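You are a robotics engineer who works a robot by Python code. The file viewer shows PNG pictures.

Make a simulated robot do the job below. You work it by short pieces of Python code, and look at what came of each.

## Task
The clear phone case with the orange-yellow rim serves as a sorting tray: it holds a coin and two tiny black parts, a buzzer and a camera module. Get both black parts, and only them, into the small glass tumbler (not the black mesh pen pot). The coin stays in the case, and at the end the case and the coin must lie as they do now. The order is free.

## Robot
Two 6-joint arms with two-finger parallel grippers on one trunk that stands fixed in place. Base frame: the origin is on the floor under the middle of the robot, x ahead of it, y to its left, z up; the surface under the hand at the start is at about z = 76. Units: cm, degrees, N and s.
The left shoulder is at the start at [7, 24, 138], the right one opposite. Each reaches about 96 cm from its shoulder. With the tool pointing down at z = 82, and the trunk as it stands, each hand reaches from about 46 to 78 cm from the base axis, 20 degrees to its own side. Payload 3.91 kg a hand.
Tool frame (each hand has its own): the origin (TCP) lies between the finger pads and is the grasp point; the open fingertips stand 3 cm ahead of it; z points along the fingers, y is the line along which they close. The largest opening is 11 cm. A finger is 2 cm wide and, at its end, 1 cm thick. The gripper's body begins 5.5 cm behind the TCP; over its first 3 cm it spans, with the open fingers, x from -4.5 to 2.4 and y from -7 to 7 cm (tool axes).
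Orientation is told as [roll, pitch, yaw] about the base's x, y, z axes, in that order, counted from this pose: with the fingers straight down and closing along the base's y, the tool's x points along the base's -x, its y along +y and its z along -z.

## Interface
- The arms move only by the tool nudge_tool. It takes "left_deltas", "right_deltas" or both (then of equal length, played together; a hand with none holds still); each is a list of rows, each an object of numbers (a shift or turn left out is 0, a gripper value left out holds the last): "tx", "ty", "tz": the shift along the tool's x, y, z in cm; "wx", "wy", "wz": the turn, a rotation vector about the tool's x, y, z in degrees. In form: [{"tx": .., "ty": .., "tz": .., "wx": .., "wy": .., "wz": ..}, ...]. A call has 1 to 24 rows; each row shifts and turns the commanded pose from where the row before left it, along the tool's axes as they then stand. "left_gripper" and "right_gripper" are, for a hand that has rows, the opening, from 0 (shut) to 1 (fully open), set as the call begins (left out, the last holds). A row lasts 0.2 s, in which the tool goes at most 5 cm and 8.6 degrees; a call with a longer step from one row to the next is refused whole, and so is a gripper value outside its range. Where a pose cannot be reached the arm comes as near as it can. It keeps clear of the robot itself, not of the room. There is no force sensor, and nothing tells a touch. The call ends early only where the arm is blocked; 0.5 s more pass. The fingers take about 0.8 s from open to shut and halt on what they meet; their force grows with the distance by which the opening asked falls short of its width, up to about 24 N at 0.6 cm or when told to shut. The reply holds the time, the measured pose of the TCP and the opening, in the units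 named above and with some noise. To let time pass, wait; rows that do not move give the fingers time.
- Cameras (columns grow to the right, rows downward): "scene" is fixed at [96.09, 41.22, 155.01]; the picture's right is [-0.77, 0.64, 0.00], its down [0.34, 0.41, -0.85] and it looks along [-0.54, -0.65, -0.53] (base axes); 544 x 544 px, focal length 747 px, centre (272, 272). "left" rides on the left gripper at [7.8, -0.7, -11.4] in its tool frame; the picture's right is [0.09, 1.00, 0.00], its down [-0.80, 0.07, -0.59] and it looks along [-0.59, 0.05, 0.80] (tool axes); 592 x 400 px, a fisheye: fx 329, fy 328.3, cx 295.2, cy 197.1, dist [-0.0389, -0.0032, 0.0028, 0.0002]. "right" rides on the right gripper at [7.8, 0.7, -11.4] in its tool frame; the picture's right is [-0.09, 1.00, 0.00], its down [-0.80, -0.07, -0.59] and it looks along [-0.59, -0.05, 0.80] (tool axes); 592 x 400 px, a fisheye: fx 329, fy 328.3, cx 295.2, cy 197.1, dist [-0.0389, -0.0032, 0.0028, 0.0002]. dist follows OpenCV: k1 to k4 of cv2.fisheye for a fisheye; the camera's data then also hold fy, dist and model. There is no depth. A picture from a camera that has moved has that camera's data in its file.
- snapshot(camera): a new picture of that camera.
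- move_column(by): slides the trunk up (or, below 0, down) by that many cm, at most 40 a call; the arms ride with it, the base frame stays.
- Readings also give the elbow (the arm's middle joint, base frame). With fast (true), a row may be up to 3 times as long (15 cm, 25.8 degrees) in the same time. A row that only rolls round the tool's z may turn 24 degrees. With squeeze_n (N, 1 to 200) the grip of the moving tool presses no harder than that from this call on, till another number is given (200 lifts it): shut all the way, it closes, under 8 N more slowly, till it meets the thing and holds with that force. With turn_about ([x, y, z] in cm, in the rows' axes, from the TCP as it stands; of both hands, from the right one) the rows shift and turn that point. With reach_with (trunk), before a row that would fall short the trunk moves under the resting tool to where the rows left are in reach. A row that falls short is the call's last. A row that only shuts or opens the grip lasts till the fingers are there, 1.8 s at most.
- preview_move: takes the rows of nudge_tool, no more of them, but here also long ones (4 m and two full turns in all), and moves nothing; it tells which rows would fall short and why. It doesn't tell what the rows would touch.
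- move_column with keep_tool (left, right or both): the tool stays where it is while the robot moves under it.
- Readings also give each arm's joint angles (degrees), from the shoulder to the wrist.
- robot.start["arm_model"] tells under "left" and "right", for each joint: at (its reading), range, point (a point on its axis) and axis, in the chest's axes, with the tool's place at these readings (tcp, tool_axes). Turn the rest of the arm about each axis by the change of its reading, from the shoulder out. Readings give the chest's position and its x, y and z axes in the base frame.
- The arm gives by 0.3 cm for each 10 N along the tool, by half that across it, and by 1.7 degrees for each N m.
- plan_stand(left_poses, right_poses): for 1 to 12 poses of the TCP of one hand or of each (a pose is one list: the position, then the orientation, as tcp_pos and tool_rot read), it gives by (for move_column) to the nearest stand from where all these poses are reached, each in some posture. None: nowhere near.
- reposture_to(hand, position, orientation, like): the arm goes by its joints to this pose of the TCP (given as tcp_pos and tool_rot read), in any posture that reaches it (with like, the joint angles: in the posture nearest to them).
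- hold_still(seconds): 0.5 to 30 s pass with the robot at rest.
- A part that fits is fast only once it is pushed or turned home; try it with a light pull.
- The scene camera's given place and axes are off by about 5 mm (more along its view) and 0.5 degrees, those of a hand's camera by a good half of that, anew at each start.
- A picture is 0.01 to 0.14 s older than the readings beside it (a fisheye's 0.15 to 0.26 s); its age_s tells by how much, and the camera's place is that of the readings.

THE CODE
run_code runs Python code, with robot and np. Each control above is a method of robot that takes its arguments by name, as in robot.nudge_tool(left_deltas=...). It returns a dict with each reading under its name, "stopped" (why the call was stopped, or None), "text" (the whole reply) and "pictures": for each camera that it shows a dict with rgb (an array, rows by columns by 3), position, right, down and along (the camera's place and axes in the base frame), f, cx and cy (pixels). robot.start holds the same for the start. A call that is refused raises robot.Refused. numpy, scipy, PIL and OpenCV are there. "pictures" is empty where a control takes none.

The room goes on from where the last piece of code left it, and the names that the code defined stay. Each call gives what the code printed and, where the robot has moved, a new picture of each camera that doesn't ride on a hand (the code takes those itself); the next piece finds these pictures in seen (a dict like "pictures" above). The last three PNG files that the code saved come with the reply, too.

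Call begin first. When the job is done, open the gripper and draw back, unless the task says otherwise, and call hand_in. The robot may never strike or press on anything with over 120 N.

Request:
begin()

```text
The code runs in /workdir/runs/start0.
time: 0.0
left_tcp_pos: [72.5, 23.91, 96.57]
left_tool_rot: [0.1, 0.1, 0.0]
left_finger_gap: 11.02
left_joint angles: [43.3, 0.0, 0.0, 59.9, 0.0, -103.1, 0.0]
left_elbow: [36.45, 24.21, 109.64]
right_tcp_pos: [43.11, -45.86, 115.3]
right_tool_rot: [0.2, 0.0, 0.0]
right_finger_gap: 10.98
right_joint angles: [-23.9, 117.6, 0.0, 120.5, 101.0, -55.5, 33.1]
right_elbow: [16.46, -59.96, 154.44]
trunk travel left (down, up): [-87.5, 6.5]
chest position: [0.48, -0.11, 138.03]
chest axes: [[1.0, 0.0, -0.0031], [0.0, 1.0, 0.0013], [0.0031, -0.0013, 1.0]]
at 0 s; pictures: scene
```

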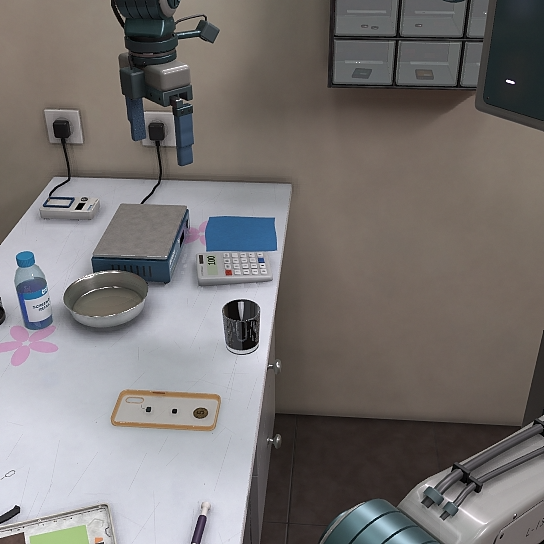

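```python
from PIL import Image
import cv2
print(robot.start.keys())
print(robot.start['arm_model'])
P={}
for c in ['scene','left','right']:
    r=robot.snapshot(camera=c)
    p=r['pictures'][c]; P[c]=p
    print({k:v for k,v in p.items() if k!='rgb'})
    im=Image.fromarray(p['rgb']); im=im.resize((im.width*2,im.height*2),Image.LANCZOS); im.save(c+'.png')
print(r['text'])
```

```text
dict_keys(['stopped', 'text', 'time', 'left_tcp_pos', 'left_tool_rot', 'left_finger_gap', 'left_joint angles', 'left_elbow', 'right_tcp_pos', 'right_tool_rot', 'right_finger_gap', 'right_joint angles', 'right_elbow', 'trunk travel left (down, up)', 'chest position', 'chest axes', 'pictures', 'arm_model'])
{'left': {'at': [43.32, 0.03, 0.0, 59.91, 0.04, -103.12, -0.02], 'range': [[-66.0, 170.0], [-23.0, 147.0], [0.0, 0.0], [2.0, 144.0], [-164.0, 164.0], [-115.0, 115.0], [-172.0, 172.0]], 'point': [[6.57, 16.76, 0.07], [6.57, 24.18, 0.06], [15.04, 24.17, -8.86], [36.25, 24.17, -28.31], [47.92, 24.17, -27.58], [71.73, 24.19, -21.9], [71.76, 24.18, -27.4]], 'axis': [[0.0, -1.0, 0.0013], [0.7254, 0.0009, 0.6883], [0.0, 0.0, 0.0], [0.0004, -1.0, 0.0009], [-0.9727, -0.0006, -0.2319], [0.0003, -1.0, 0.0015], [-0.0051, 0.0015, 1.0]], 'slides': [False, False, False, False, False, False, False], 'tcp': [71.83, 24.16, -40.9], 'tool_axes': [[-1.0, 0.0, -0.0051], [0.0, 1.0, -0.0015], [0.0051, -0.0015, -1.0]]}, 'right': {'at': [-23.94, 117.57, 0.0, 120.5, 100.95, -55.54, 33.08], 'range': [[-66.0, 170.0], [-23.0, 147.0], [0.0, 0.0], [2.0, 144.0], [-164.0, 164.0], [-115.0, 115.0], [-172.0, 172.0]], 'point': [[6.57, -16.4, 0.11], [6.57, -23.82, 0.12], [8.87, -34.72, 5.34], [16.05, -60.15, 16.73], [25.29, -56.5, 10.56], [42.28, -45.5, -3.21], [42.31, -45.51, -8.71]], 'axis': [[0.0, -1.0, 0.0013], [-0.9152, 0.0005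, 0.403], [0.0, 0.0, 0.0], [0.3573, 0.4638, 0.8107], [0.6939, 0.4493, -0.5628], [0.546, -0.8378, 0.0043], [0.0054, -0.0016, -1.0]], 'slides': [False, False, False, False, False, False, False], 'tcp': [42.38, -45.53, -22.21], 'tool_axes': [[-1.0, -0.0002, -0.0054], [-0.0002, 1.0, -0.0016], [0.0054, -0.0016, -1.0]]}}
{'position': array([ 96.09,  41.22, 155.01]), 'right': array([-0.7698,  0.6383,  0.    ]), 'down': array([ 0.3369,  0.4063, -0.8494]), 'along': array([-0.5421, -0.6538, -0.5278]), 'f': 747.3, 'cx': 272.0, 'cy': 272.0, 'age_s': 0.046}
{'position': array([ 64.56,  23.22, 107.99]), 'right': array([-0.0894,  0.996 ,  0.0013]), 'down': array([0.8017, 0.0711, 0.5934]), 'along': array([ 0.5909,  0.0541, -0.8049]), 'f': 329.0, 'cx': 295.2, 'cy': 197.1, 'fy': 328.3, 'dist': array([-0.0389, -0.0032,  0.0028,  0.0002]), 'model': 'fisheye', 'age_s': 0.214}
{'position': array([ 35.51, -45.22, 126.55]), 'right': array([8.86e-02, 9.96e-01, 7.00e-04]), 'down': array([ 0.802 , -0.0717,  0.5929]), 'along': array([ 0.5907, -0.052 , -0.8053]), 'f': 329.0, 'cx': 295.2, 'cy': 197.1, 'fy': 328.3, 'dist': array([-0.0389, -0.0032,  0.0028,  0.0002]), 'model': 'fisheye', 'age_s': 0.23}
taken
at 0 s; pictures: scene.png, left.png, right.png
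```

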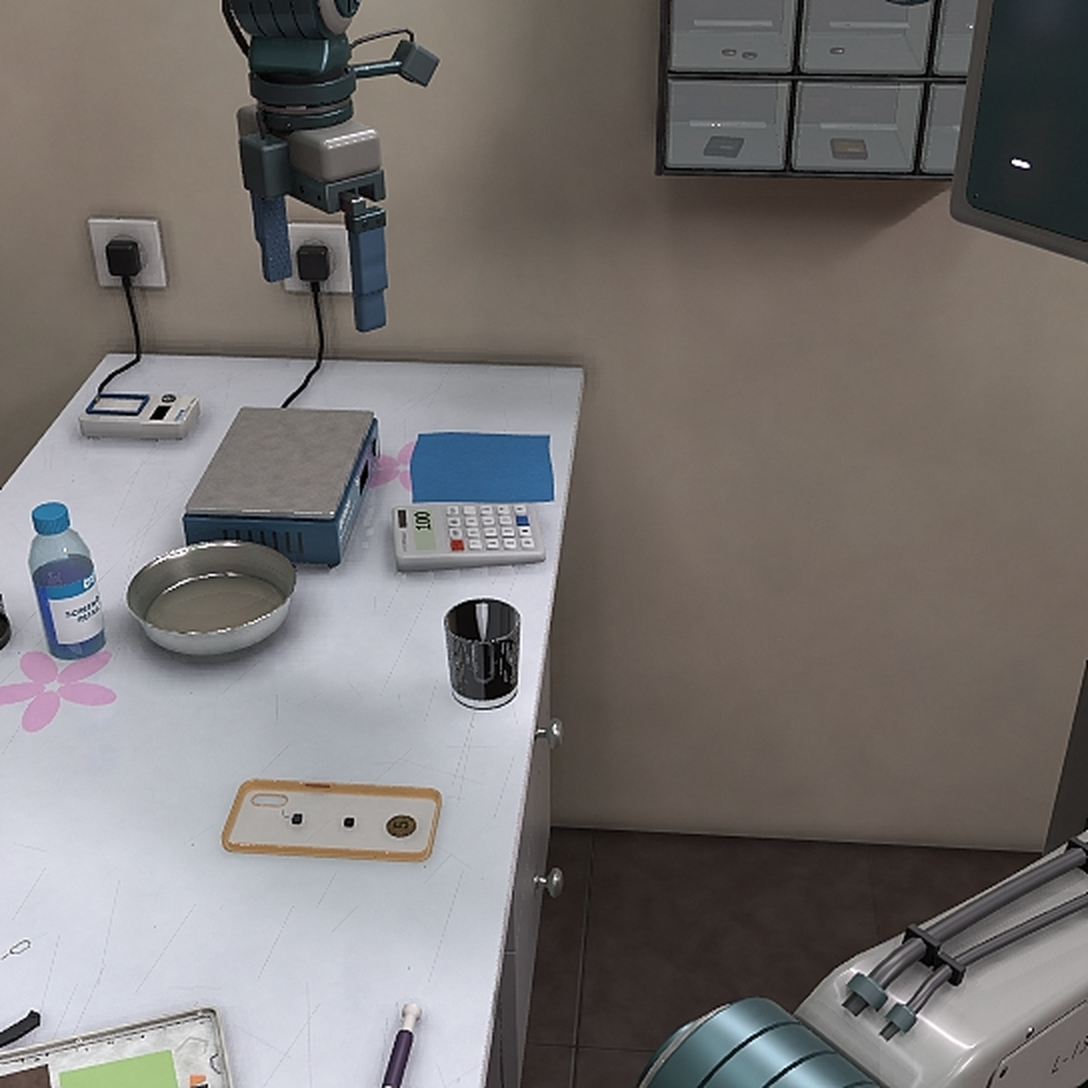

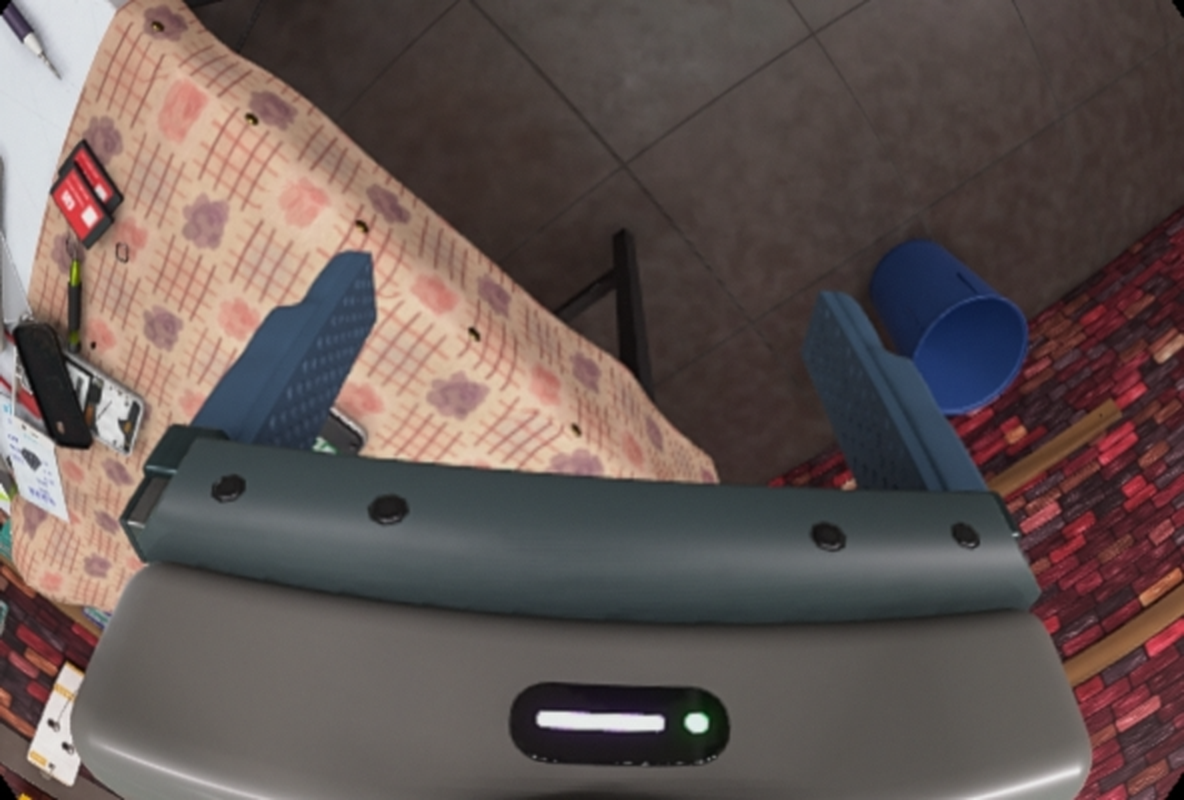

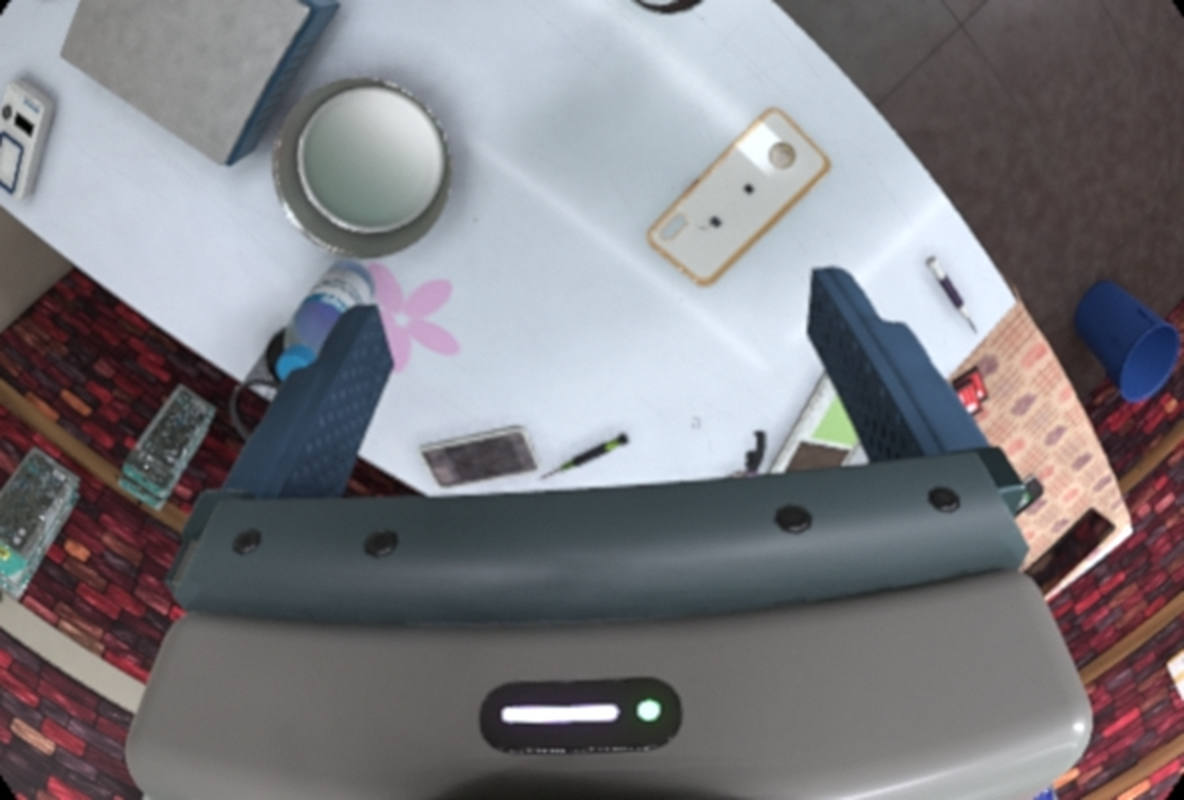

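```python
from scipy.spatial.transform import Rotation as Rot
def ray(p,u,v):
    if p.get('model')=='fisheye':
        K=np.array([[p['f'],0,p['cx']],[0,p['fy'],p['cy']],[0,0,1.]])
        xd=(u-p['cx'])/p['f']; yd=(v-p['cy'])/p['fy']; td=np.hypot(xd,yd); t=td; k=p['dist']
        for i in range(20):
            t=td/(1+k[0]*t**2+k[1]*t**4+k[2]*t**6+k[3]*t**8)
        s=np.sin(t)/max(td,1e-9)
        d=np.array([xd*s,yd*s,np.cos(t)])
    else:
        d=np.array([(u-p['cx'])/p['f'],(v-p['cy'])/p['f'],1.])
    w=d[0]*p['right']+d[1]*p['down']+d[2]*p['along']
    return np.array(p['position'],float),w/np.linalg.norm(w)
def proj(p,X):
    d=np.array(X,float)-p['position']; x,y,z=d@p['right'],d@p['down'],d@p['along']
    if p.get('model')=='fisheye':
        r=np.hypot(x,y); t=np.arctan2(r,z); k=p['dist']
        td=t*(1+k[0]*t**2+k[1]*t**4+k[2]*t**6+k[3]*t**8)
        return np.array([p['cx']+p['f']*td*x/r,p['cy']+p['fy']*td*y/r])
    return np.array([p['cx']+p['f']*x/z,p['cy']+p['f']*y/z])
def onz(p,u,v,z):
    o,d=ray(p,u,v); return o+d*(z-o[2])/d[2]
def tri(obs):
    A=np.zeros((3,3));b=np.zeros(3)
    for p,u,v in obs:
        o,d=ray(p,u,v); M=np.eye(3)-np.outer(d,d); A+=M;b+=M@o
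    X=np.linalg.solve(A,b)
    return X,[np.round(proj(p,X)-[u,v],1) for p,u,v in obs]
def crop(p,u,v,w,h,s,name):
    im=Image.fromarray(p['rgb']).crop((int(u-w/2),int(v-h/2),int(u+w/2),int(v+h/2)))
    im.resize((im.width*s,im.height*s),Image.BICUBIC).save(name); print(name,'origin',int(u-w/2),int(v-h/2),'scale',s)
np.set_printoptions(precision=2,suppress=True)
S=P['scene'];R=P['right']
for n,a,b in [('p1',(297,819),(715,222)),('p2',(349,822),(748,189)),('coin',(401,826),(781,154))]:
    print(n,tri([(S,a[0]/2,a[1]/2),(R,b[0]/2,b[1]/2)]), onz(S,a[0]/2,a[1]/2,76),onz(R,b[0]/2,b[1]/2,76))
print('cup',onz(S,243,347,76))
print('dish',onz(S,105,312,76))
print('left thing',onz(S,0,318,76))
crop(S,242,326,80,80,10,'a.png'); crop(S,166,410,130,70,8,'b.png')
```

```text
p1 (array([ 55.66, -36.88,  76.83]), [array([1. , 0.2]), array([-0.6,  0.8])]) [ 55.33 -37.84  76.  ] [ 55.85 -36.65  76.  ]
p2 (array([ 52.81, -34.11,  76.84]), [array([0.7, 0.1]), array([-0.4,  0.6])]) [ 52.43 -34.99  76.  ] [ 53.01 -33.86  76.  ]
coin (array([ 49.91, -31.35,  76.69]), [array([0.8, 0.1]), array([-0.5,  0.6])]) [ 49.6  -32.07  76.  ] [ 50.01 -31.09  76.  ]
cup [ 34.43 -40.98  76.  ]
dish [ 47.57 -65.55  76.  ]
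left thing [ 63.24 -76.07  76.  ]
a.png origin 202 286 scale 10
b.png origin 101 375 scale 8
at 0 s; pictures: a.png, b.png
```

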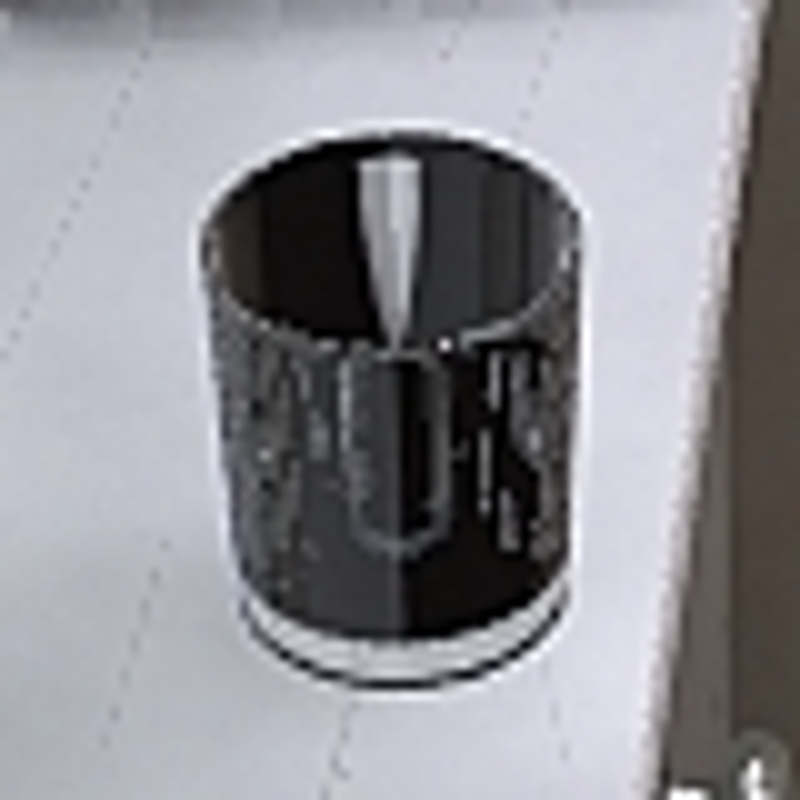

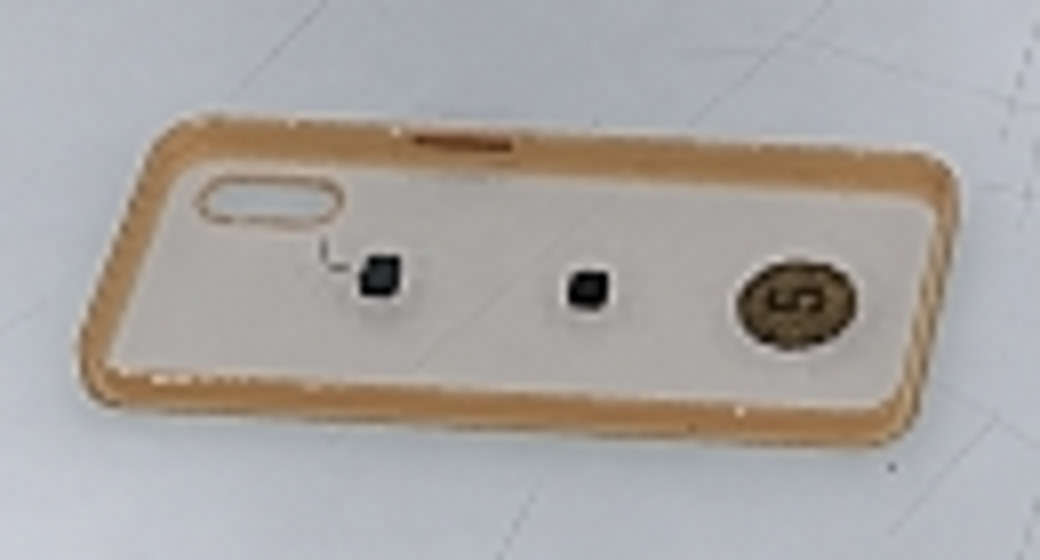

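```python
R0=np.diag([-1.,1,-1])
def rmat(rpy): return Rot.from_euler('xyz',rpy,degrees=True).as_matrix()@R0
last=robot.start
def state():
    global last
    return np.array(last['right_tcp_pos'],float),rmat(last['right_tool_rot'])
cmd=[np.array(robot.start['right_tcp_pos'],float),rmat(robot.start['right_tool_rot'])]
def mkrows(p0,M0,p1,M1,step=4.0,ang=7.):
    rv=Rot.from_matrix(M0.T@M1).as_rotvec()
    n=max(1,int(np.ceil(max(np.linalg.norm(p1-p0)/step,np.degrees(np.linalg.norm(rv))/ang))))
    rows=[];M=M0.copy()
    for i in range(n):
        t=M.T@((p1-p0)/n); w=np.degrees(rv/n)
        rows.append(dict(tx=float(t[0]),ty=float(t[1]),tz=float(t[2]),wx=float(w[0]),wy=float(w[1]),wz=float(w[2])))
        M=M@Rot.from_rotvec(rv/n).as_matrix()
    return rows
def show(r):
    print('t',r.get('time'),'pos',r['right_tcp_pos'],'rot',r['right_tool_rot'],'gap',r['right_finger_gap'],'stopped',r['stopped'],'j',r['right_joint angles'])
def go(p,rpy=None,step=4.0,ang=7.,prev=False,**kw):
    global last,cmd
    p=np.array(p,float); M1=cmd[1] if rpy is None else (rmat(rpy) if np.ndim(rpy)==1 else rpy)
    rows=mkrows(cmd[0],cmd[1],p,M1,step,ang)
    if prev:
        print(robot.preview_move(right_deltas=rows[:24])['text']); return
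    for i in range(0,len(rows),24):
        last=robot.nudge_tool(right_deltas=rows[i:i+24],**kw)
        if last['stopped']:
            print('STOP',last['text']); cmd=list(state()); return last
    cmd=[p,M1]; show(last); return last
def snap(c='right',name=None,s=2):
    p=robot.snapshot(camera=c)['pictures'][c]
    if name:
        im=Image.fromarray(p['rgb']); im.resize((im.width*s,im.height*s),Image.BICUBIC).save(name)
    return p
go([32,-44,104],[0,0,0],prev=True)
for yaw in [0,-45,45,-90]:
    print(yaw,robot.plan_stand(right_poses=[[55.7,-36.8,79.3,0,0,yaw],[52.8,-34,79.3,0,0,yaw],[34.4,-41,88,0,0,yaw]])['text'])
```

```text
right hand would fall short: row 3, 4 (row 3: the arm can't take that pose from this posture; short by 4.1 cm and 0.0 degrees; the last pose is in reach with the trunk moved by 5.0 cm; with reach_with the robot looks for a place from which the rows are in reach)
0 by: -10.0
-45 by: -10.0
45 by: -10.0
-90 by: -10.0
at 0 s; pictures: scene
```

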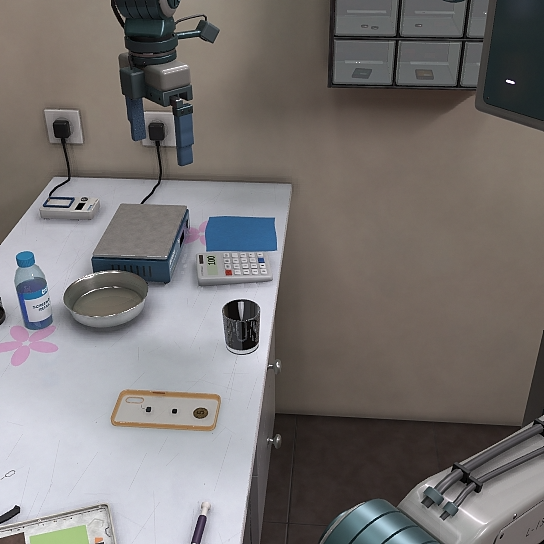

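```python
go([50,-52,115],[0,0,-35],prev=True)
go([55.7,-36.8,79.3],[0,0,0],prev=True)
go([55.7,-36.8,79.3],[0,0,-45],prev=True)
go([55.7,-36.8,79.3],[0,0,45],prev=True)
go([34.4,-41,90],[0,0,0],prev=True)
go([36,-46,108],[0,0,0],prev=True)
```

```text
every row is in reach
right hand would fall short: row 5, 6, 7, 8, 9, 10 (row 5: joint 2 at its end (1 is at the shoulder); short by 2.2 cm and 0.0 degrees; another posture of the arm reaches the last pose; with reach_with the robot looks for a place from which the rows are in reach)
right hand would fall short: row 5, 6, 7, 8, 9, 10 (row 5: joint 2 at its end (1 is at the shoulder); short by 2.2 cm and 2.0 degrees; another posture of the arm reaches the last pose; with reach_with the robot looks for a place from which the rows are in reach)
right hand would fall short: row 5, 6, 7, 8, 9, 10 (row 5: joint 2 at its end (1 is at the shoulder); short by 2.2 cm and 2.0 degrees; another posture of the arm reaches the last pose; with reach_with the robot looks for a place from which the rows are in reach)
right hand would fall short: row 6, 7 (row 6: joint 1 at its end (1 is at the shoulder); short by 1.0 cm and 0.0 degrees; another posture of the arm reaches the last pose; with reach_with the robot looks for a place from which the rows are in reach)
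right hand would fall short: row 3 (row 3: the arm can't take that pose from this posture; short by 3.3 cm and 0.0 degrees; the last pose is in reach with the trunk moved by 5.0 cm; with reach_with the robot looks for a place from which the rows are in reach)
at 0 s; pictures: scene
```

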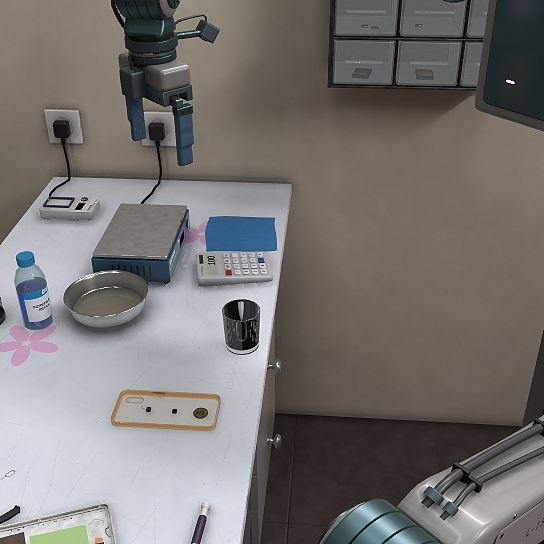

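```python
go([54,-58,115],[0,0,-35],prev=True)
go([54,-58,115],[0,0,-35])
p=snap('right','r.png')
```

```text
every row is in reach
t 2.6 pos [53.94, -57.74, 115.18] rot [0.2, -0.1, -34.7] gap 10.98 stopped None j [-39.6, 128.6, 0.0, 89.9, 128.7, -50.1, 34.6]
at 3 s; pictures: scene, r.png
```

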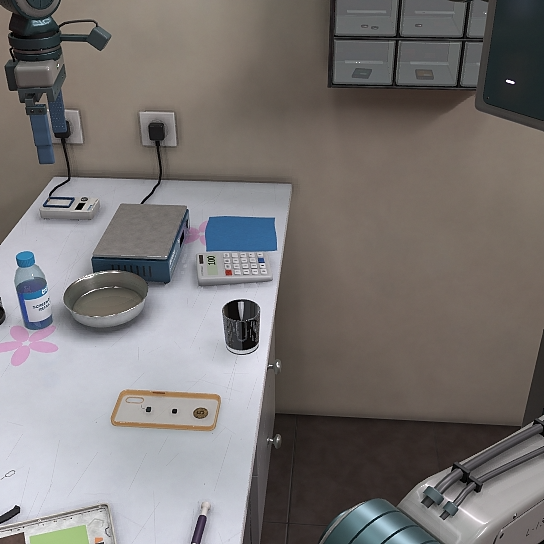

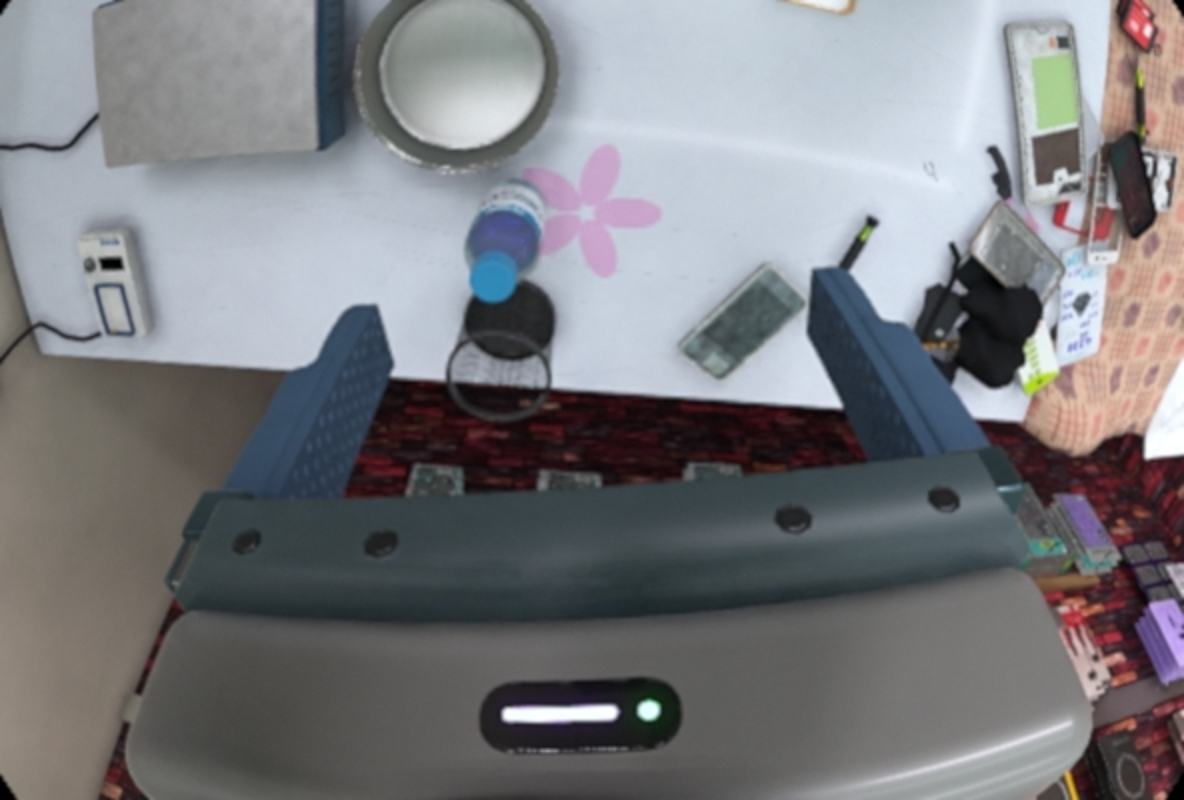

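```python
from scipy.optimize import least_squares
am=robot.start['arm_model']['right']
def fk(q,dz=0,allpts=False):
    T=np.eye(4);pts=[]
    for i in range(7):
        a=np.array(am['axis'][i]);pt=np.array(am['point'][i])
        pts.append(T[:3,:3]@pt+T[:3,3])
        if np.linalg.norm(a)<.1: continue
        Rm=Rot.from_rotvec(a/np.linalg.norm(a)*np.radians(q[i]-am['at'][i])).as_matrix()
        Ti=np.eye(4);Ti[:3,:3]=Rm;Ti[:3,3]=pt-Rm@pt;T=T@Ti
    C=np.array(robot.start['chest axes']).T; c=np.array(robot.start['chest position'])+[0,0,dz]
    if allpts: return [C@x+c for x in pts]
    return C@(T[:3,:3]@np.array(am['tcp'])+T[:3,3])+c, C@T[:3,:3]@np.array(am['tool_axes']).T
print(fk(last['right_joint angles']))
idx=[0,1,3,4,5,6]; lo=np.array([am['range'][i][0] for i in idx]);hi=np.array([am['range'][i][1] for i in idx])
def iks(p,rpy,dz=0,n=25):
    M=rmat(rpy);sol=[];rng=np.random.default_rng(0)
    def f(x):
        q=np.zeros(7);q[idx]=x;a,B=fk(q,dz);return np.r_[a-p,30*Rot.from_matrix(M.T@B).as_rotvec()]
    for k in range(n):
        r=least_squares(f,rng.uniform(lo,hi),bounds=(lo,hi),max_nfev=40)
        if r.cost<1e-3 and not any(np.abs(r.x-s).max()<3 for s in sol): sol.append(r.x)
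    return sol
for dz in [0,-10]:
  for p,rpy in [([55.7,-36.8,79.3],[0,0,-45]),([54,-36,98],[0,0,-45]),([34.4,-41,88],[0,0,-45]),([33,-41,98],[0,0,-45])]:
    print(dz,p,[np.round(s).tolist() for s in iks(np.array(p),rpy,dz,10)])
```

```text
(array([ 53.57, -57.58, 115.57]), array([[-0.82,  0.57,  0.01],
       [ 0.57,  0.82,  0.  ],
       [-0.  ,  0.  , -1.  ]]))
0 [55.7, -36.8, 79.3] [[16.0, 14.0, 73.0, 13.0, -90.0, 41.0]]
0 [54, -36, 98] []
0 [34.4, -41, 88] [[-17.0, 38.0, 115.0, 36.0, -93.0, 60.0], [-17.0, 39.0, 115.0, -144.0, 93.0, -120.0]]
0 [33, -41, 98] [[-20.0, 57.0, 128.0, -128.0, 93.0, -104.0], [-20.0, 57.0, 128.0, 52.0, -93.0, 76.0], [-58.0, 123.0, 128.0, -125.0, 32.0, -59.0], [-58.0, 123.0, 128.0, 55.0, -32.0, 121.0]]
-10 [55.7, -36.8, 79.3] [[17.0, 17.0, 88.0, -163.0, 105.0, -136.0], [17.0, 17.0, 88.0, 17.0, -105.0, 44.0]]
-10 [54, -36, 98] []
-10 [34.4, -41, 88] [[-16.0, 54.0, 126.0, -129.0, 97.0, -106.0], [-16.0, 54.0, 126.0, 51.0, -97.0, 74.0], [-59.0, 127.0, 126.0, -123.0, 29.0, -58.0], [-59.0, 126.0, 126.0, 57.0, -29.0, 122.0]]
-10 [33, -41, 98] []
at 3 s; pictures: none, as the robot has not moved
```

```python
def ik1(p,rpy,x0,dz=0):
    M=rmat(rpy)
    def f(x):
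        q=np.zeros(7);q[idx]=x;a,B=fk(q,dz);return np.r_[a-p,30*Rot.from_matrix(M.T@B).as_rotvec()]
    r=least_squares(f,x0,bounds=(lo,hi),max_nfev=40); return np.round(r.x).tolist(),round(r.cost,2)
for dz in [0,4]:
  for xy in [(55.7,-36.8),(45,-38),(34.4,-41),(28,-38)]:
    for z in [79.3,88,94,100]:
        print(dz,xy,z,ik1(np.array([*xy,z]),[0,0,-45],[5,25,90,20,-95,45],dz))
```

```text
0 (55.7, -36.8) 79.3 ([16.0, 14.0, 73.0, 13.0, -90.0, 41.0], np.float64(0.0))
0 (55.7, -36.8) 88 ([17.0, 16.0, 86.0, 16.0, -103.0, 44.0], np.float64(0.0))
0 (55.7, -36.8) 94 ([19.0, 18.0, 93.0, 18.0, -111.0, 46.0], np.float64(0.0))
0 (55.7, -36.8) 100 ([21.0, 21.0, 98.0, 23.0, -115.0, 48.0], np.float64(1.65))
0 (45, -38) 79.3 ([-0.0, 20.0, 91.0, 20.0, -91.0, 45.0], np.float64(0.0))
0 (45, -38) 88 ([1.0, 24.0, 103.0, 25.0, -103.0, 51.0], np.float64(0.0))
0 (45, -38) 94 ([3.0, 27.0, 110.0, 29.0, -111.0, 55.0], np.float64(0.0))
0 (45, -38) 100 ([5.0, 33.0, 116.0, 38.0, -115.0, 60.0], np.float64(0.51))
0 (34.4, -41) 79.3 ([-17.0, 29.0, 103.0, 28.0, -85.0, 51.0], np.float64(0.0))
0 (34.4, -41) 88 ([-17.0, 38.0, 115.0, 36.0, -93.0, 60.0], np.float64(0.0))
0 (34.4, -41) 94 ([-17.0, 47.0, 122.0, 45.0, -96.0, 68.0], np.float64(0.0))
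0 (34.4, -41) 100 ([-16.0, 57.0, 128.0, 55.0, -96.0, 77.0], np.float64(0.0))
0 (28, -38) 79.3 ([-26.0, 28.0, 111.0, 25.0, -83.0, 55.0], np.float64(0.0))
0 (28, -38) 88 ([-28.0, 38.0, 124.0, 33.0, -90.0, 65.0], np.float64(0.0))
0 (28, -38) 94 ([-28.0, 49.0, 131.0, 42.0, -92.0, 75.0], np.float64(0.0))
0 (28, -38) 100 ([-29.0, 65.0, 138.0, 52.0, -88.0, 87.0], np.float64(0.0))
4 (55.7, -36.8) 79.3 ([17.0, 13.0, 66.0, 13.0, -83.0, 40.0], np.float64(0.0))
4 (55.7, -36.8) 88 ([16.0, 15.0, 81.0, 15.0, -97.0, 43.0], np.float64(0.0))
4 (55.7, -36.8) 94 ([17.0, 17.0, 88.0, 17.0, -106.0, 44.0], np.float64(0.0))
4 (55.7, -36.8) 100 ([20.0, 19.0, 94.0, 19.0, -114.0, 47.0], np.float64(0.0))
4 (45, -38) 79.3 ([0.0, 18.0, 85.0, 18.0, -85.0, 43.0], np.float64(0.0))
4 (45, -38) 88 ([0.0, 22.0, 98.0, 22.0, -98.0, 48.0], np.float64(0.0))
4 (45, -38) 94 ([1.0, 25.0, 106.0, 26.0, -106.0, 52.0], np.float64(0.0))
4 (45, -38) 100 ([4.0, 29.0, 112.0, 31.0, -113.0, 56.0], np.float64(0.0))
4 (34.4, -41) 79.3 ([-15.0, 26.0, 96.0, 25.0, -80.0, 48.0], np.float64(0.0))
4 (34.4, -41) 88 ([-17.0, 34.0, 110.0, 32.0, -89.0, 56.0], np.float64(0.0))
4 (34.4, -41) 94 ([-17.0, 41.0, 118.0, 39.0, -94.0, 63.0], np.float64(0.0))
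4 (34.4, -41) 100 ([-17.0, 50.0, 124.0, 48.0, -96.0, 71.0], np.float64(0.0))
4 (28, -38) 79.3 ([-25.0, 24.0, 104.0, 23.0, -78.0, 51.0], np.float64(0.0))
4 (28, -38) 88 ([-27.0, 33.0, 118.0, 29.0, -87.0, 60.0], np.float64(0.0))
4 (28, -38) 94 ([-28.0, 42.0, 126.0, 36.0, -91.0, 68.0], np.float64(0.0))
4 (28, -38) 100 ([-28.0, 53.0, 134.0, 45.0, -91.0, 79.0], np.float64(0.0))
at 3 s; pictures: none, as the robot has not moved
```

```python
print('table back corners',onz(S,291,184,76),onz(S,54,177,76),'front edge',onz(S,270,350,76),onz(S,247,540,76))
print('floor/wall',onz(S,280,415,0),onz(S,520,425,0))
for z in [95,100,105,110]: print('drawer bottom',onz(S,331,87,z),onz(S,470,88,z))
for q in [last['right_joint angles'],[-16,57,0,128,55,-96,77],[-17,38,0,115,36,-93,60]]:
    print(fk(q,allpts=True)[3])
print(ik1(np.array([37,-45,105]),[0,0,-45],[-15,58,128,55,-96,77]))
go([43,-46,115],[0,0,-45],prev=True)
```

```text
table back corners [-14.98 -85.38  76.  ] [  28.27 -126.59   76.  ] front edge [ 31.38 -37.36  76.  ] [58.55 -9.03 76.  ]
floor/wall [-13.01 -86.59   0.  ] [-64.86 -38.04   0.  ]
drawer bottom [-33.61 -91.83  95.  ] [-60.03 -68.89  95.  ]
drawer bottom [-22.81 -80.74 100.  ] [-47.02 -59.72 100.  ]
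drawer bottom [-12.   -69.66 105.  ] [-34.01 -50.54 105.  ]
drawer bottom [ -1.19 -58.57 110.  ] [-21.01 -41.37 110.  ]
[ 24.9  -55.98 156.53]
[  2.82 -58.32 116.08]
[ -0.49 -49.18 106.61]
([-15.0, 74.0, 125.0, 69.0, -87.0, 79.0], np.float64(0.0))
every row is in reach
at 3 s; pictures: scene
```

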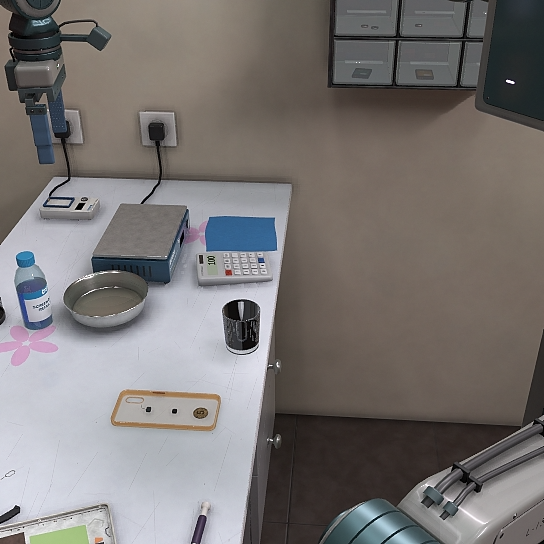

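```python
go([43,-43,115],[0,0,-45])
q0=np.array(last['right_joint angles']); s,c=ik1(np.array([45,-38,97]),[0,0,-45],[4,30,113,33,-113,57]); print(s,c)
q1=np.zeros(7);q1[idx]=s
for t in np.linspace(0,1,7):
    q=q0+(q1-q0)*t; a,B=fk(q); print(a,B[:,2],fk(q,allpts=True)[3])
```

```text
t 4.5 pos [42.85, -43.01, 115.1] rot [0.1, 0.0, -45.0] gap 10.98 stopped None j [-27.0, 124.4, 0.0, 123.5, 102.8, -48.9, 82.3]
[5.0, 29.0, 113.0, 32.0, -115.0, 57.0] 0.0
[ 42.45 -42.75 115.53] [ 0. -0. -1.] [ 19.35 -57.77 157.83]
[ 42.13 -46.69 113.7 ] [ 0.05 -0.01 -1.  ] [ 13.71 -62.82 149.45]
[ 41.97 -49.24 110.66] [ 0.1  -0.03 -0.99] [  9.49 -64.9  139.32]
[ 42.15 -49.93 106.83] [ 0.12 -0.05 -0.99] [  7.21 -63.84 128.46]
[ 42.75 -48.37 102.8 ] [ 0.11 -0.06 -0.99] [  7.07 -59.73 117.99]
[ 43.75 -44.35  99.3 ] [ 0.07 -0.04 -1.  ] [  8.88 -52.88 109.04]
[ 44.99 -37.93  97.16] [-0. -0. -1.] [ 12.17 -43.81 102.54]
at 4 s; pictures: scene
```

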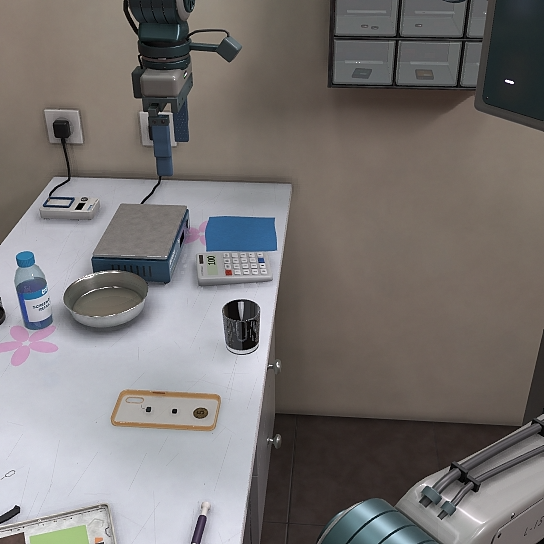

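```python
last=robot.reposture_to(hand='right',position=[45,-38,95],orientation=[0,0,-45],like=[3,28,0,111,30,-112,55])
print(last['text'])
cmd=[np.array([45,-38,95.]),rmat([0,0,-45])]
pA=snap('right','r.png')
```

```text
time: 9.0
left_tcp_pos: [72.41, 24.04, 96.48]
left_tool_rot: [0.1, 0.1, 0.0]
left_finger_gap: 11.02
left_joint angles: [43.3, 0.0, 0.0, 59.6, -0.1, -102.8, 0.0]
left_elbow: [36.5, 24.04, 109.81]
right_tcp_pos: [45.04, -37.9, 95.11]
right_tool_rot: [-0.2, -0.1, -45.0]
right_finger_gap: 10.98
right_joint angles: [3.5, 27.8, 0.0, 111.6, 30.0, -112.4, 55.5]
right_elbow: [11.2, -43.17, 101.92]
trunk travel left (down, up): [-87.5, 6.5]
chest position: [0.41, -0.03, 138.16]
chest axes: [[1.0, 0.0, -0.003], [0.0, 1.0, 0.0008], [0.003, -0.0008, 1.0]]
at 9 s; pictures: scene, r.png
```

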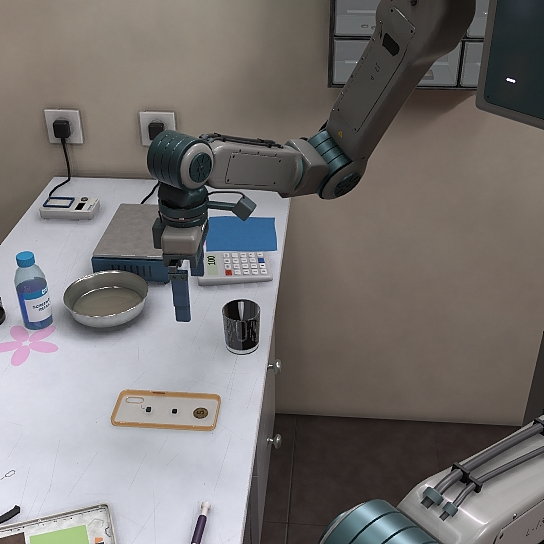

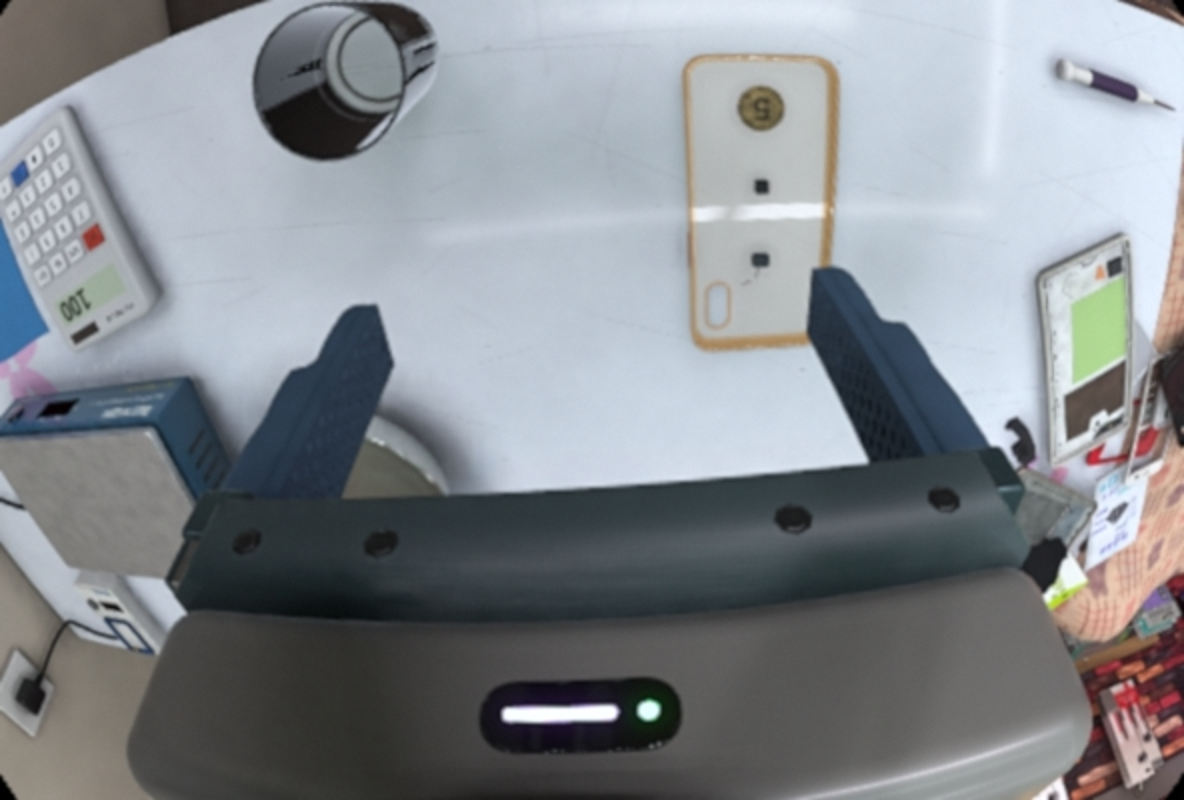

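```python
go([35,-42,95],[0,0,-45])
robot.hold_still(seconds=0.5)
pB=snap('right','r1.png')
go([46,-38,94],[0,0,-45])
go([52.8,-34.1,88],[0,0,-45])
robot.hold_still(seconds=0.5)
pC=snap('right','r2.png')
crop(pC,300,150,200,200,5,'c.png')
```

```text
t 10.8 pos [35.03, -42.07, 95.25] rot [-0.2, -0.1, -45.0] gap 10.98 stopped None j [-16.9, 50.6, 0.0, 122.8, 47.7, -94.9, 69.8]
t 13.2 pos [46.07, -38.12, 93.95] rot [0.0, 0.2, -44.9] gap 10.98 stopped None j [4.5, 26.6, 0.0, 108.8, 28.5, -111.1, 53.9]
t 14.4 pos [52.78, -34.03, 88.05] rot [-0.1, 0.2, -44.9] gap 10.98 stopped None j [12.0, 14.2, 0.0, 93.3, 14.4, -105.2, 45.8]
c.png origin 200 50 scale 5
at 15 s; pictures: scene, r1.png, r2.png, c.png
```

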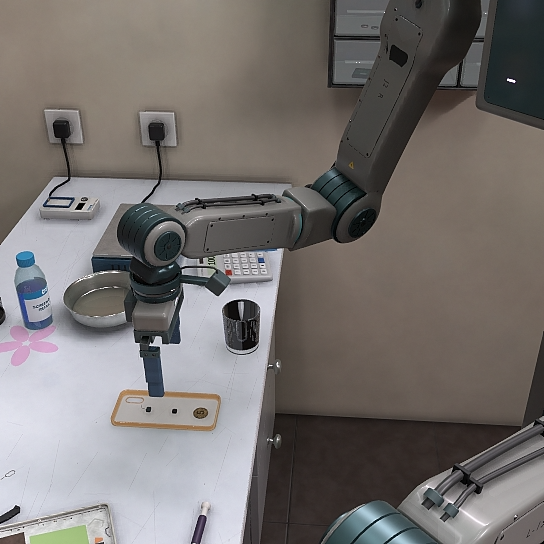

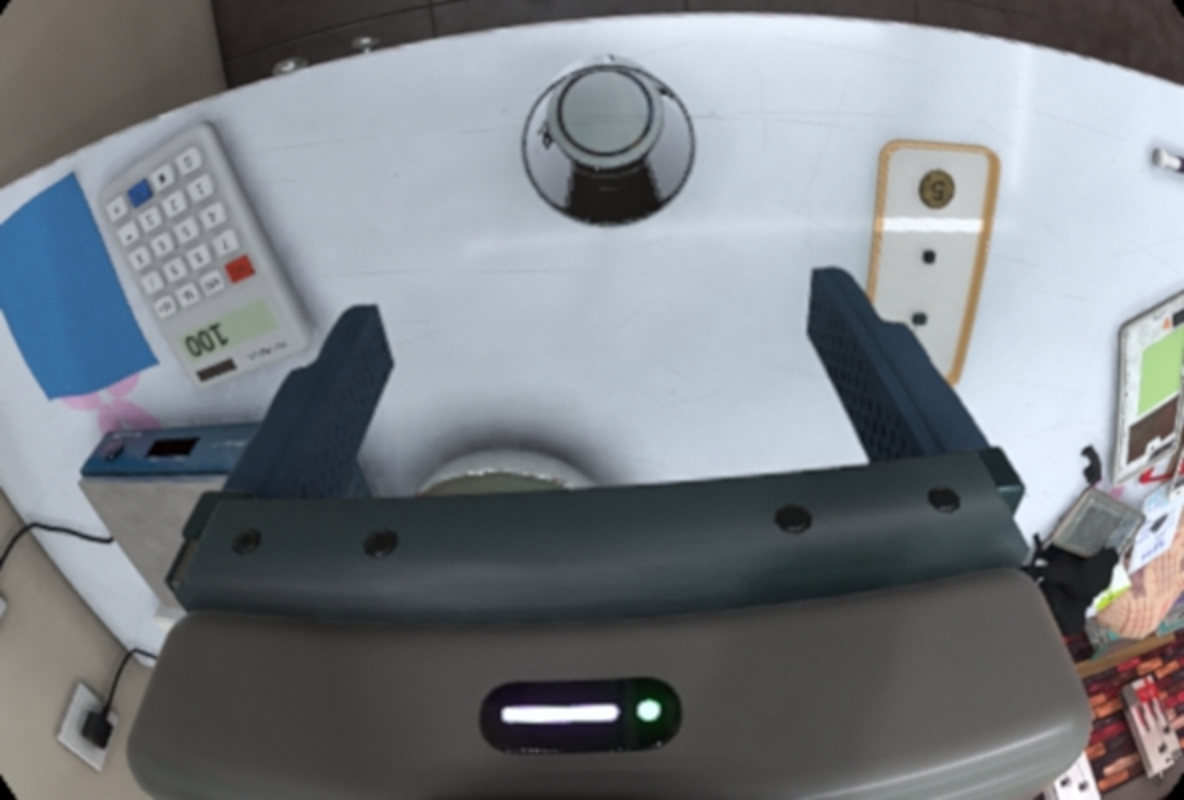

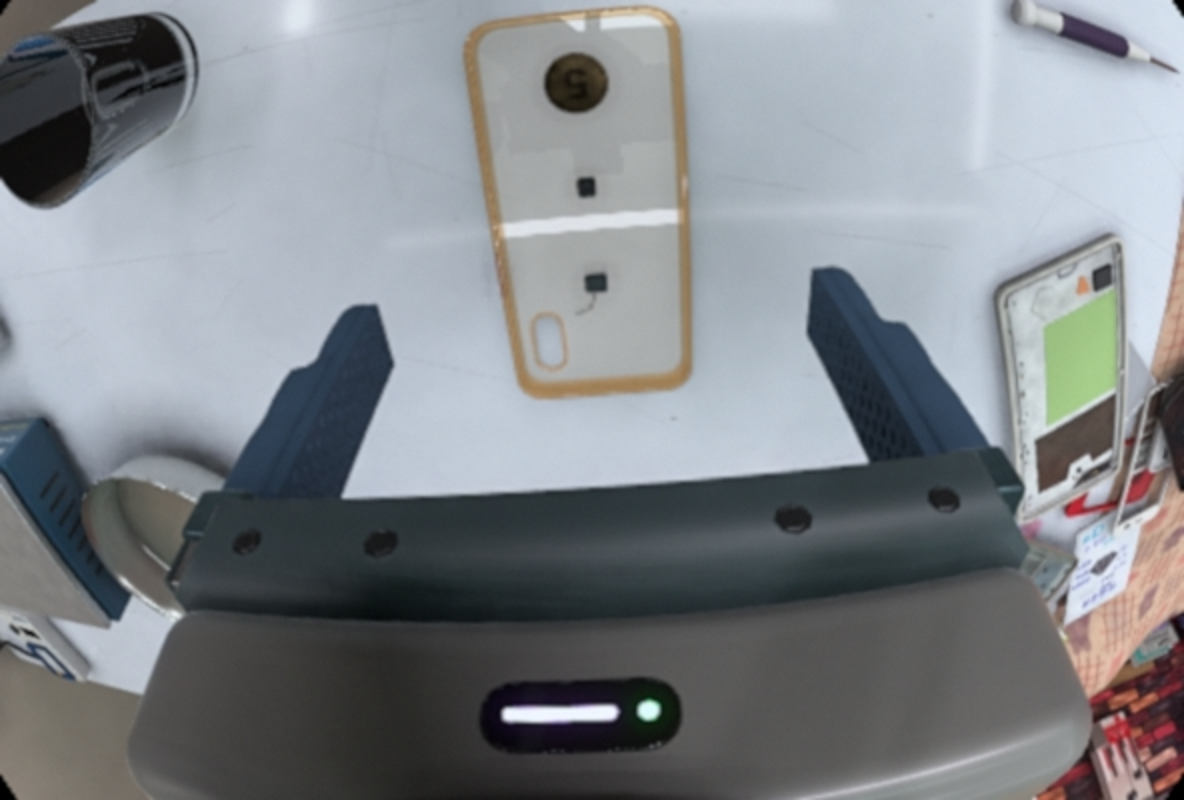

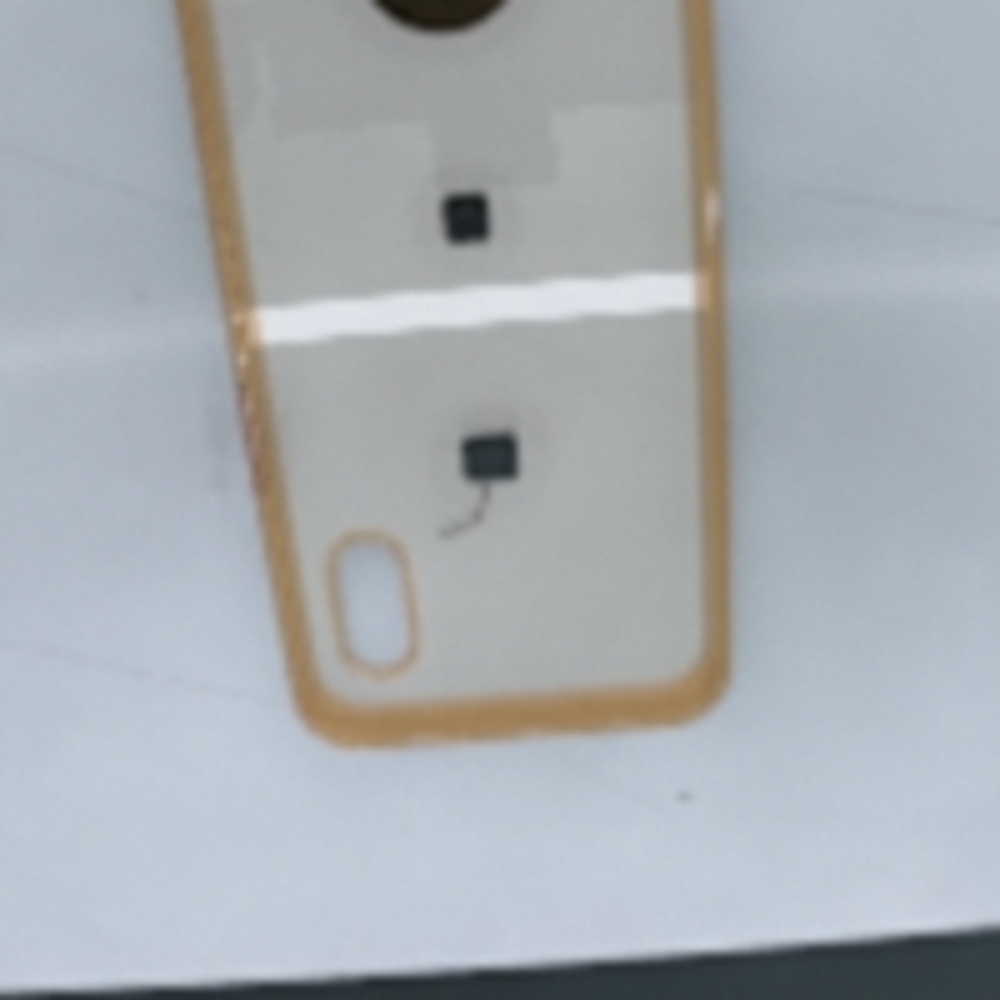

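```python
def blob(p,uv,rad=9):
    g=p['rgb'].astype(float).mean(2); u,v=int(round(uv[0])),int(round(uv[1]))
    if u<rad or v<rad or u>g.shape[1]-rad-1 or v>g.shape[0]-rad-1: return None
    w=g[v-rad:v+rad+1,u-rad:u+rad+1]
    bg=np.percentile(w,80); mn=w.min(); th=(bg+mn)/2
    n,lab=cv2.connectedComponents((w<th).astype(np.uint8))
    k=1+np.argmax([(lab==i).sum() for i in range(1,n)])
    m=cv2.dilate((lab==k).astype(np.uint8),np.ones((3,3)))>0
    a=np.clip((bg-w)/(bg-mn)*2-0.5,0,1)*m
    yy,xx=np.mgrid[:w.shape[0],:w.shape[1]]
    return np.array([u-rad+(a*xx).sum()/a.sum(),v-rad+(a*yy).sum()/a.sum()])
views=[pA,pB,pC]
for pos,yaw in [([57,-29,90],-45),([56,-31,88],-100),([52,-35,88],10),([54.5,-35.5,84.5],-45)]:
    go(pos,[0,0,yaw]); last=robot.hold_still(seconds=0.6); views.append(snap('right'))
G={'p1':np.array([55.7,-36.8,76.6]),'p2':np.array([52.8,-34.0,76.6]),'coin':np.array([49.9,-31.3,76.4])}
OBS={}
for n,X in G.items():
    o=[]
    for i,p in enumerate(views):
        uv=proj(p,X); rad=24 if n=='coin' else 11
        b=blob(p,uv,rad)
        if b is not None: b=blob(p,b,rad)
        if b is not None: o.append((i,b))
    OBS[n]=o
    print(n,[i for i,b in o],tri([(views[i],*b) for i,b in o]))
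Image.fromarray(np.vstack([np.hstack([views[3]['rgb'],views[4]['rgb']]),np.hstack([views[5]['rgb'],views[6]['rgb']])])).save('v.png')
crop(views[6],296,170,160,160,6,'c.png')
```

```text
t 15.9 pos [57.04, -29.09, 89.98] rot [-0.1, 0.2, -44.9] gap 10.98 stopped None j [18.5, 6.6, 0.0, 89.3, 6.5, -107.7, 44.9]
t 18.6 pos [56.11, -31.1, 87.85] rot [-0.2, -0.1, -100.0] gap 10.98 stopped None j [16.6, 9.0, 0.0, 88.1, 8.8, -104.8, 99.7]
t 23.0 pos [52.02, -34.97, 88.12] rot [-0.2, 0.0, 10.1] gap 10.98 stopped None j [10.9, 15.6, 0.0, 94.3, 15.6, -104.8, -9.0]
t 25.8 pos [54.56, -35.4, 84.58] rot [-0.1, 0.2, -45.1] gap 10.98 stopped None j [13.9, 14.3, 0.0, 84.8, 14.1, -98.9, 43.9]
p1 [0, 1, 2, 3, 4, 5, 6] (array([ 55.38, -37.06,  76.38]), [array([-0.6,  1.8]), array([  7.2, -11.3]), array([-2.8,  2.8]), array([-1. ,  1.8]), array([4.1, 1.3]), array([-6.7, -2. ]), array([-1.7,  3.1])])
p2 [0, 1, 2, 3, 4, 5, 6] (array([ 52.46, -33.97,  76.49]), [array([ 1.2, -0.1]), array([1.9, 0.2]), array([-1.5, -0.2]), array([-0.7, -0.7]), array([ 1.7, -0.7]), array([-2.9, -2.4]), array([-0.2, -0.5])])
coin [0, 1, 2, 3, 4, 5] (array([ 49.68, -31.23,  76.16]), [array([ 0.5, -0.3]), array([1.1, 0.1]), array([-1.5, -0.8]), array([-0.5, -1.3]), array([-2.3, -1.8]), array([-5.8,  2.5])])
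c.png origin 216 90 scale 6
at 26 s; pictures: scene, v.png, c.png
```

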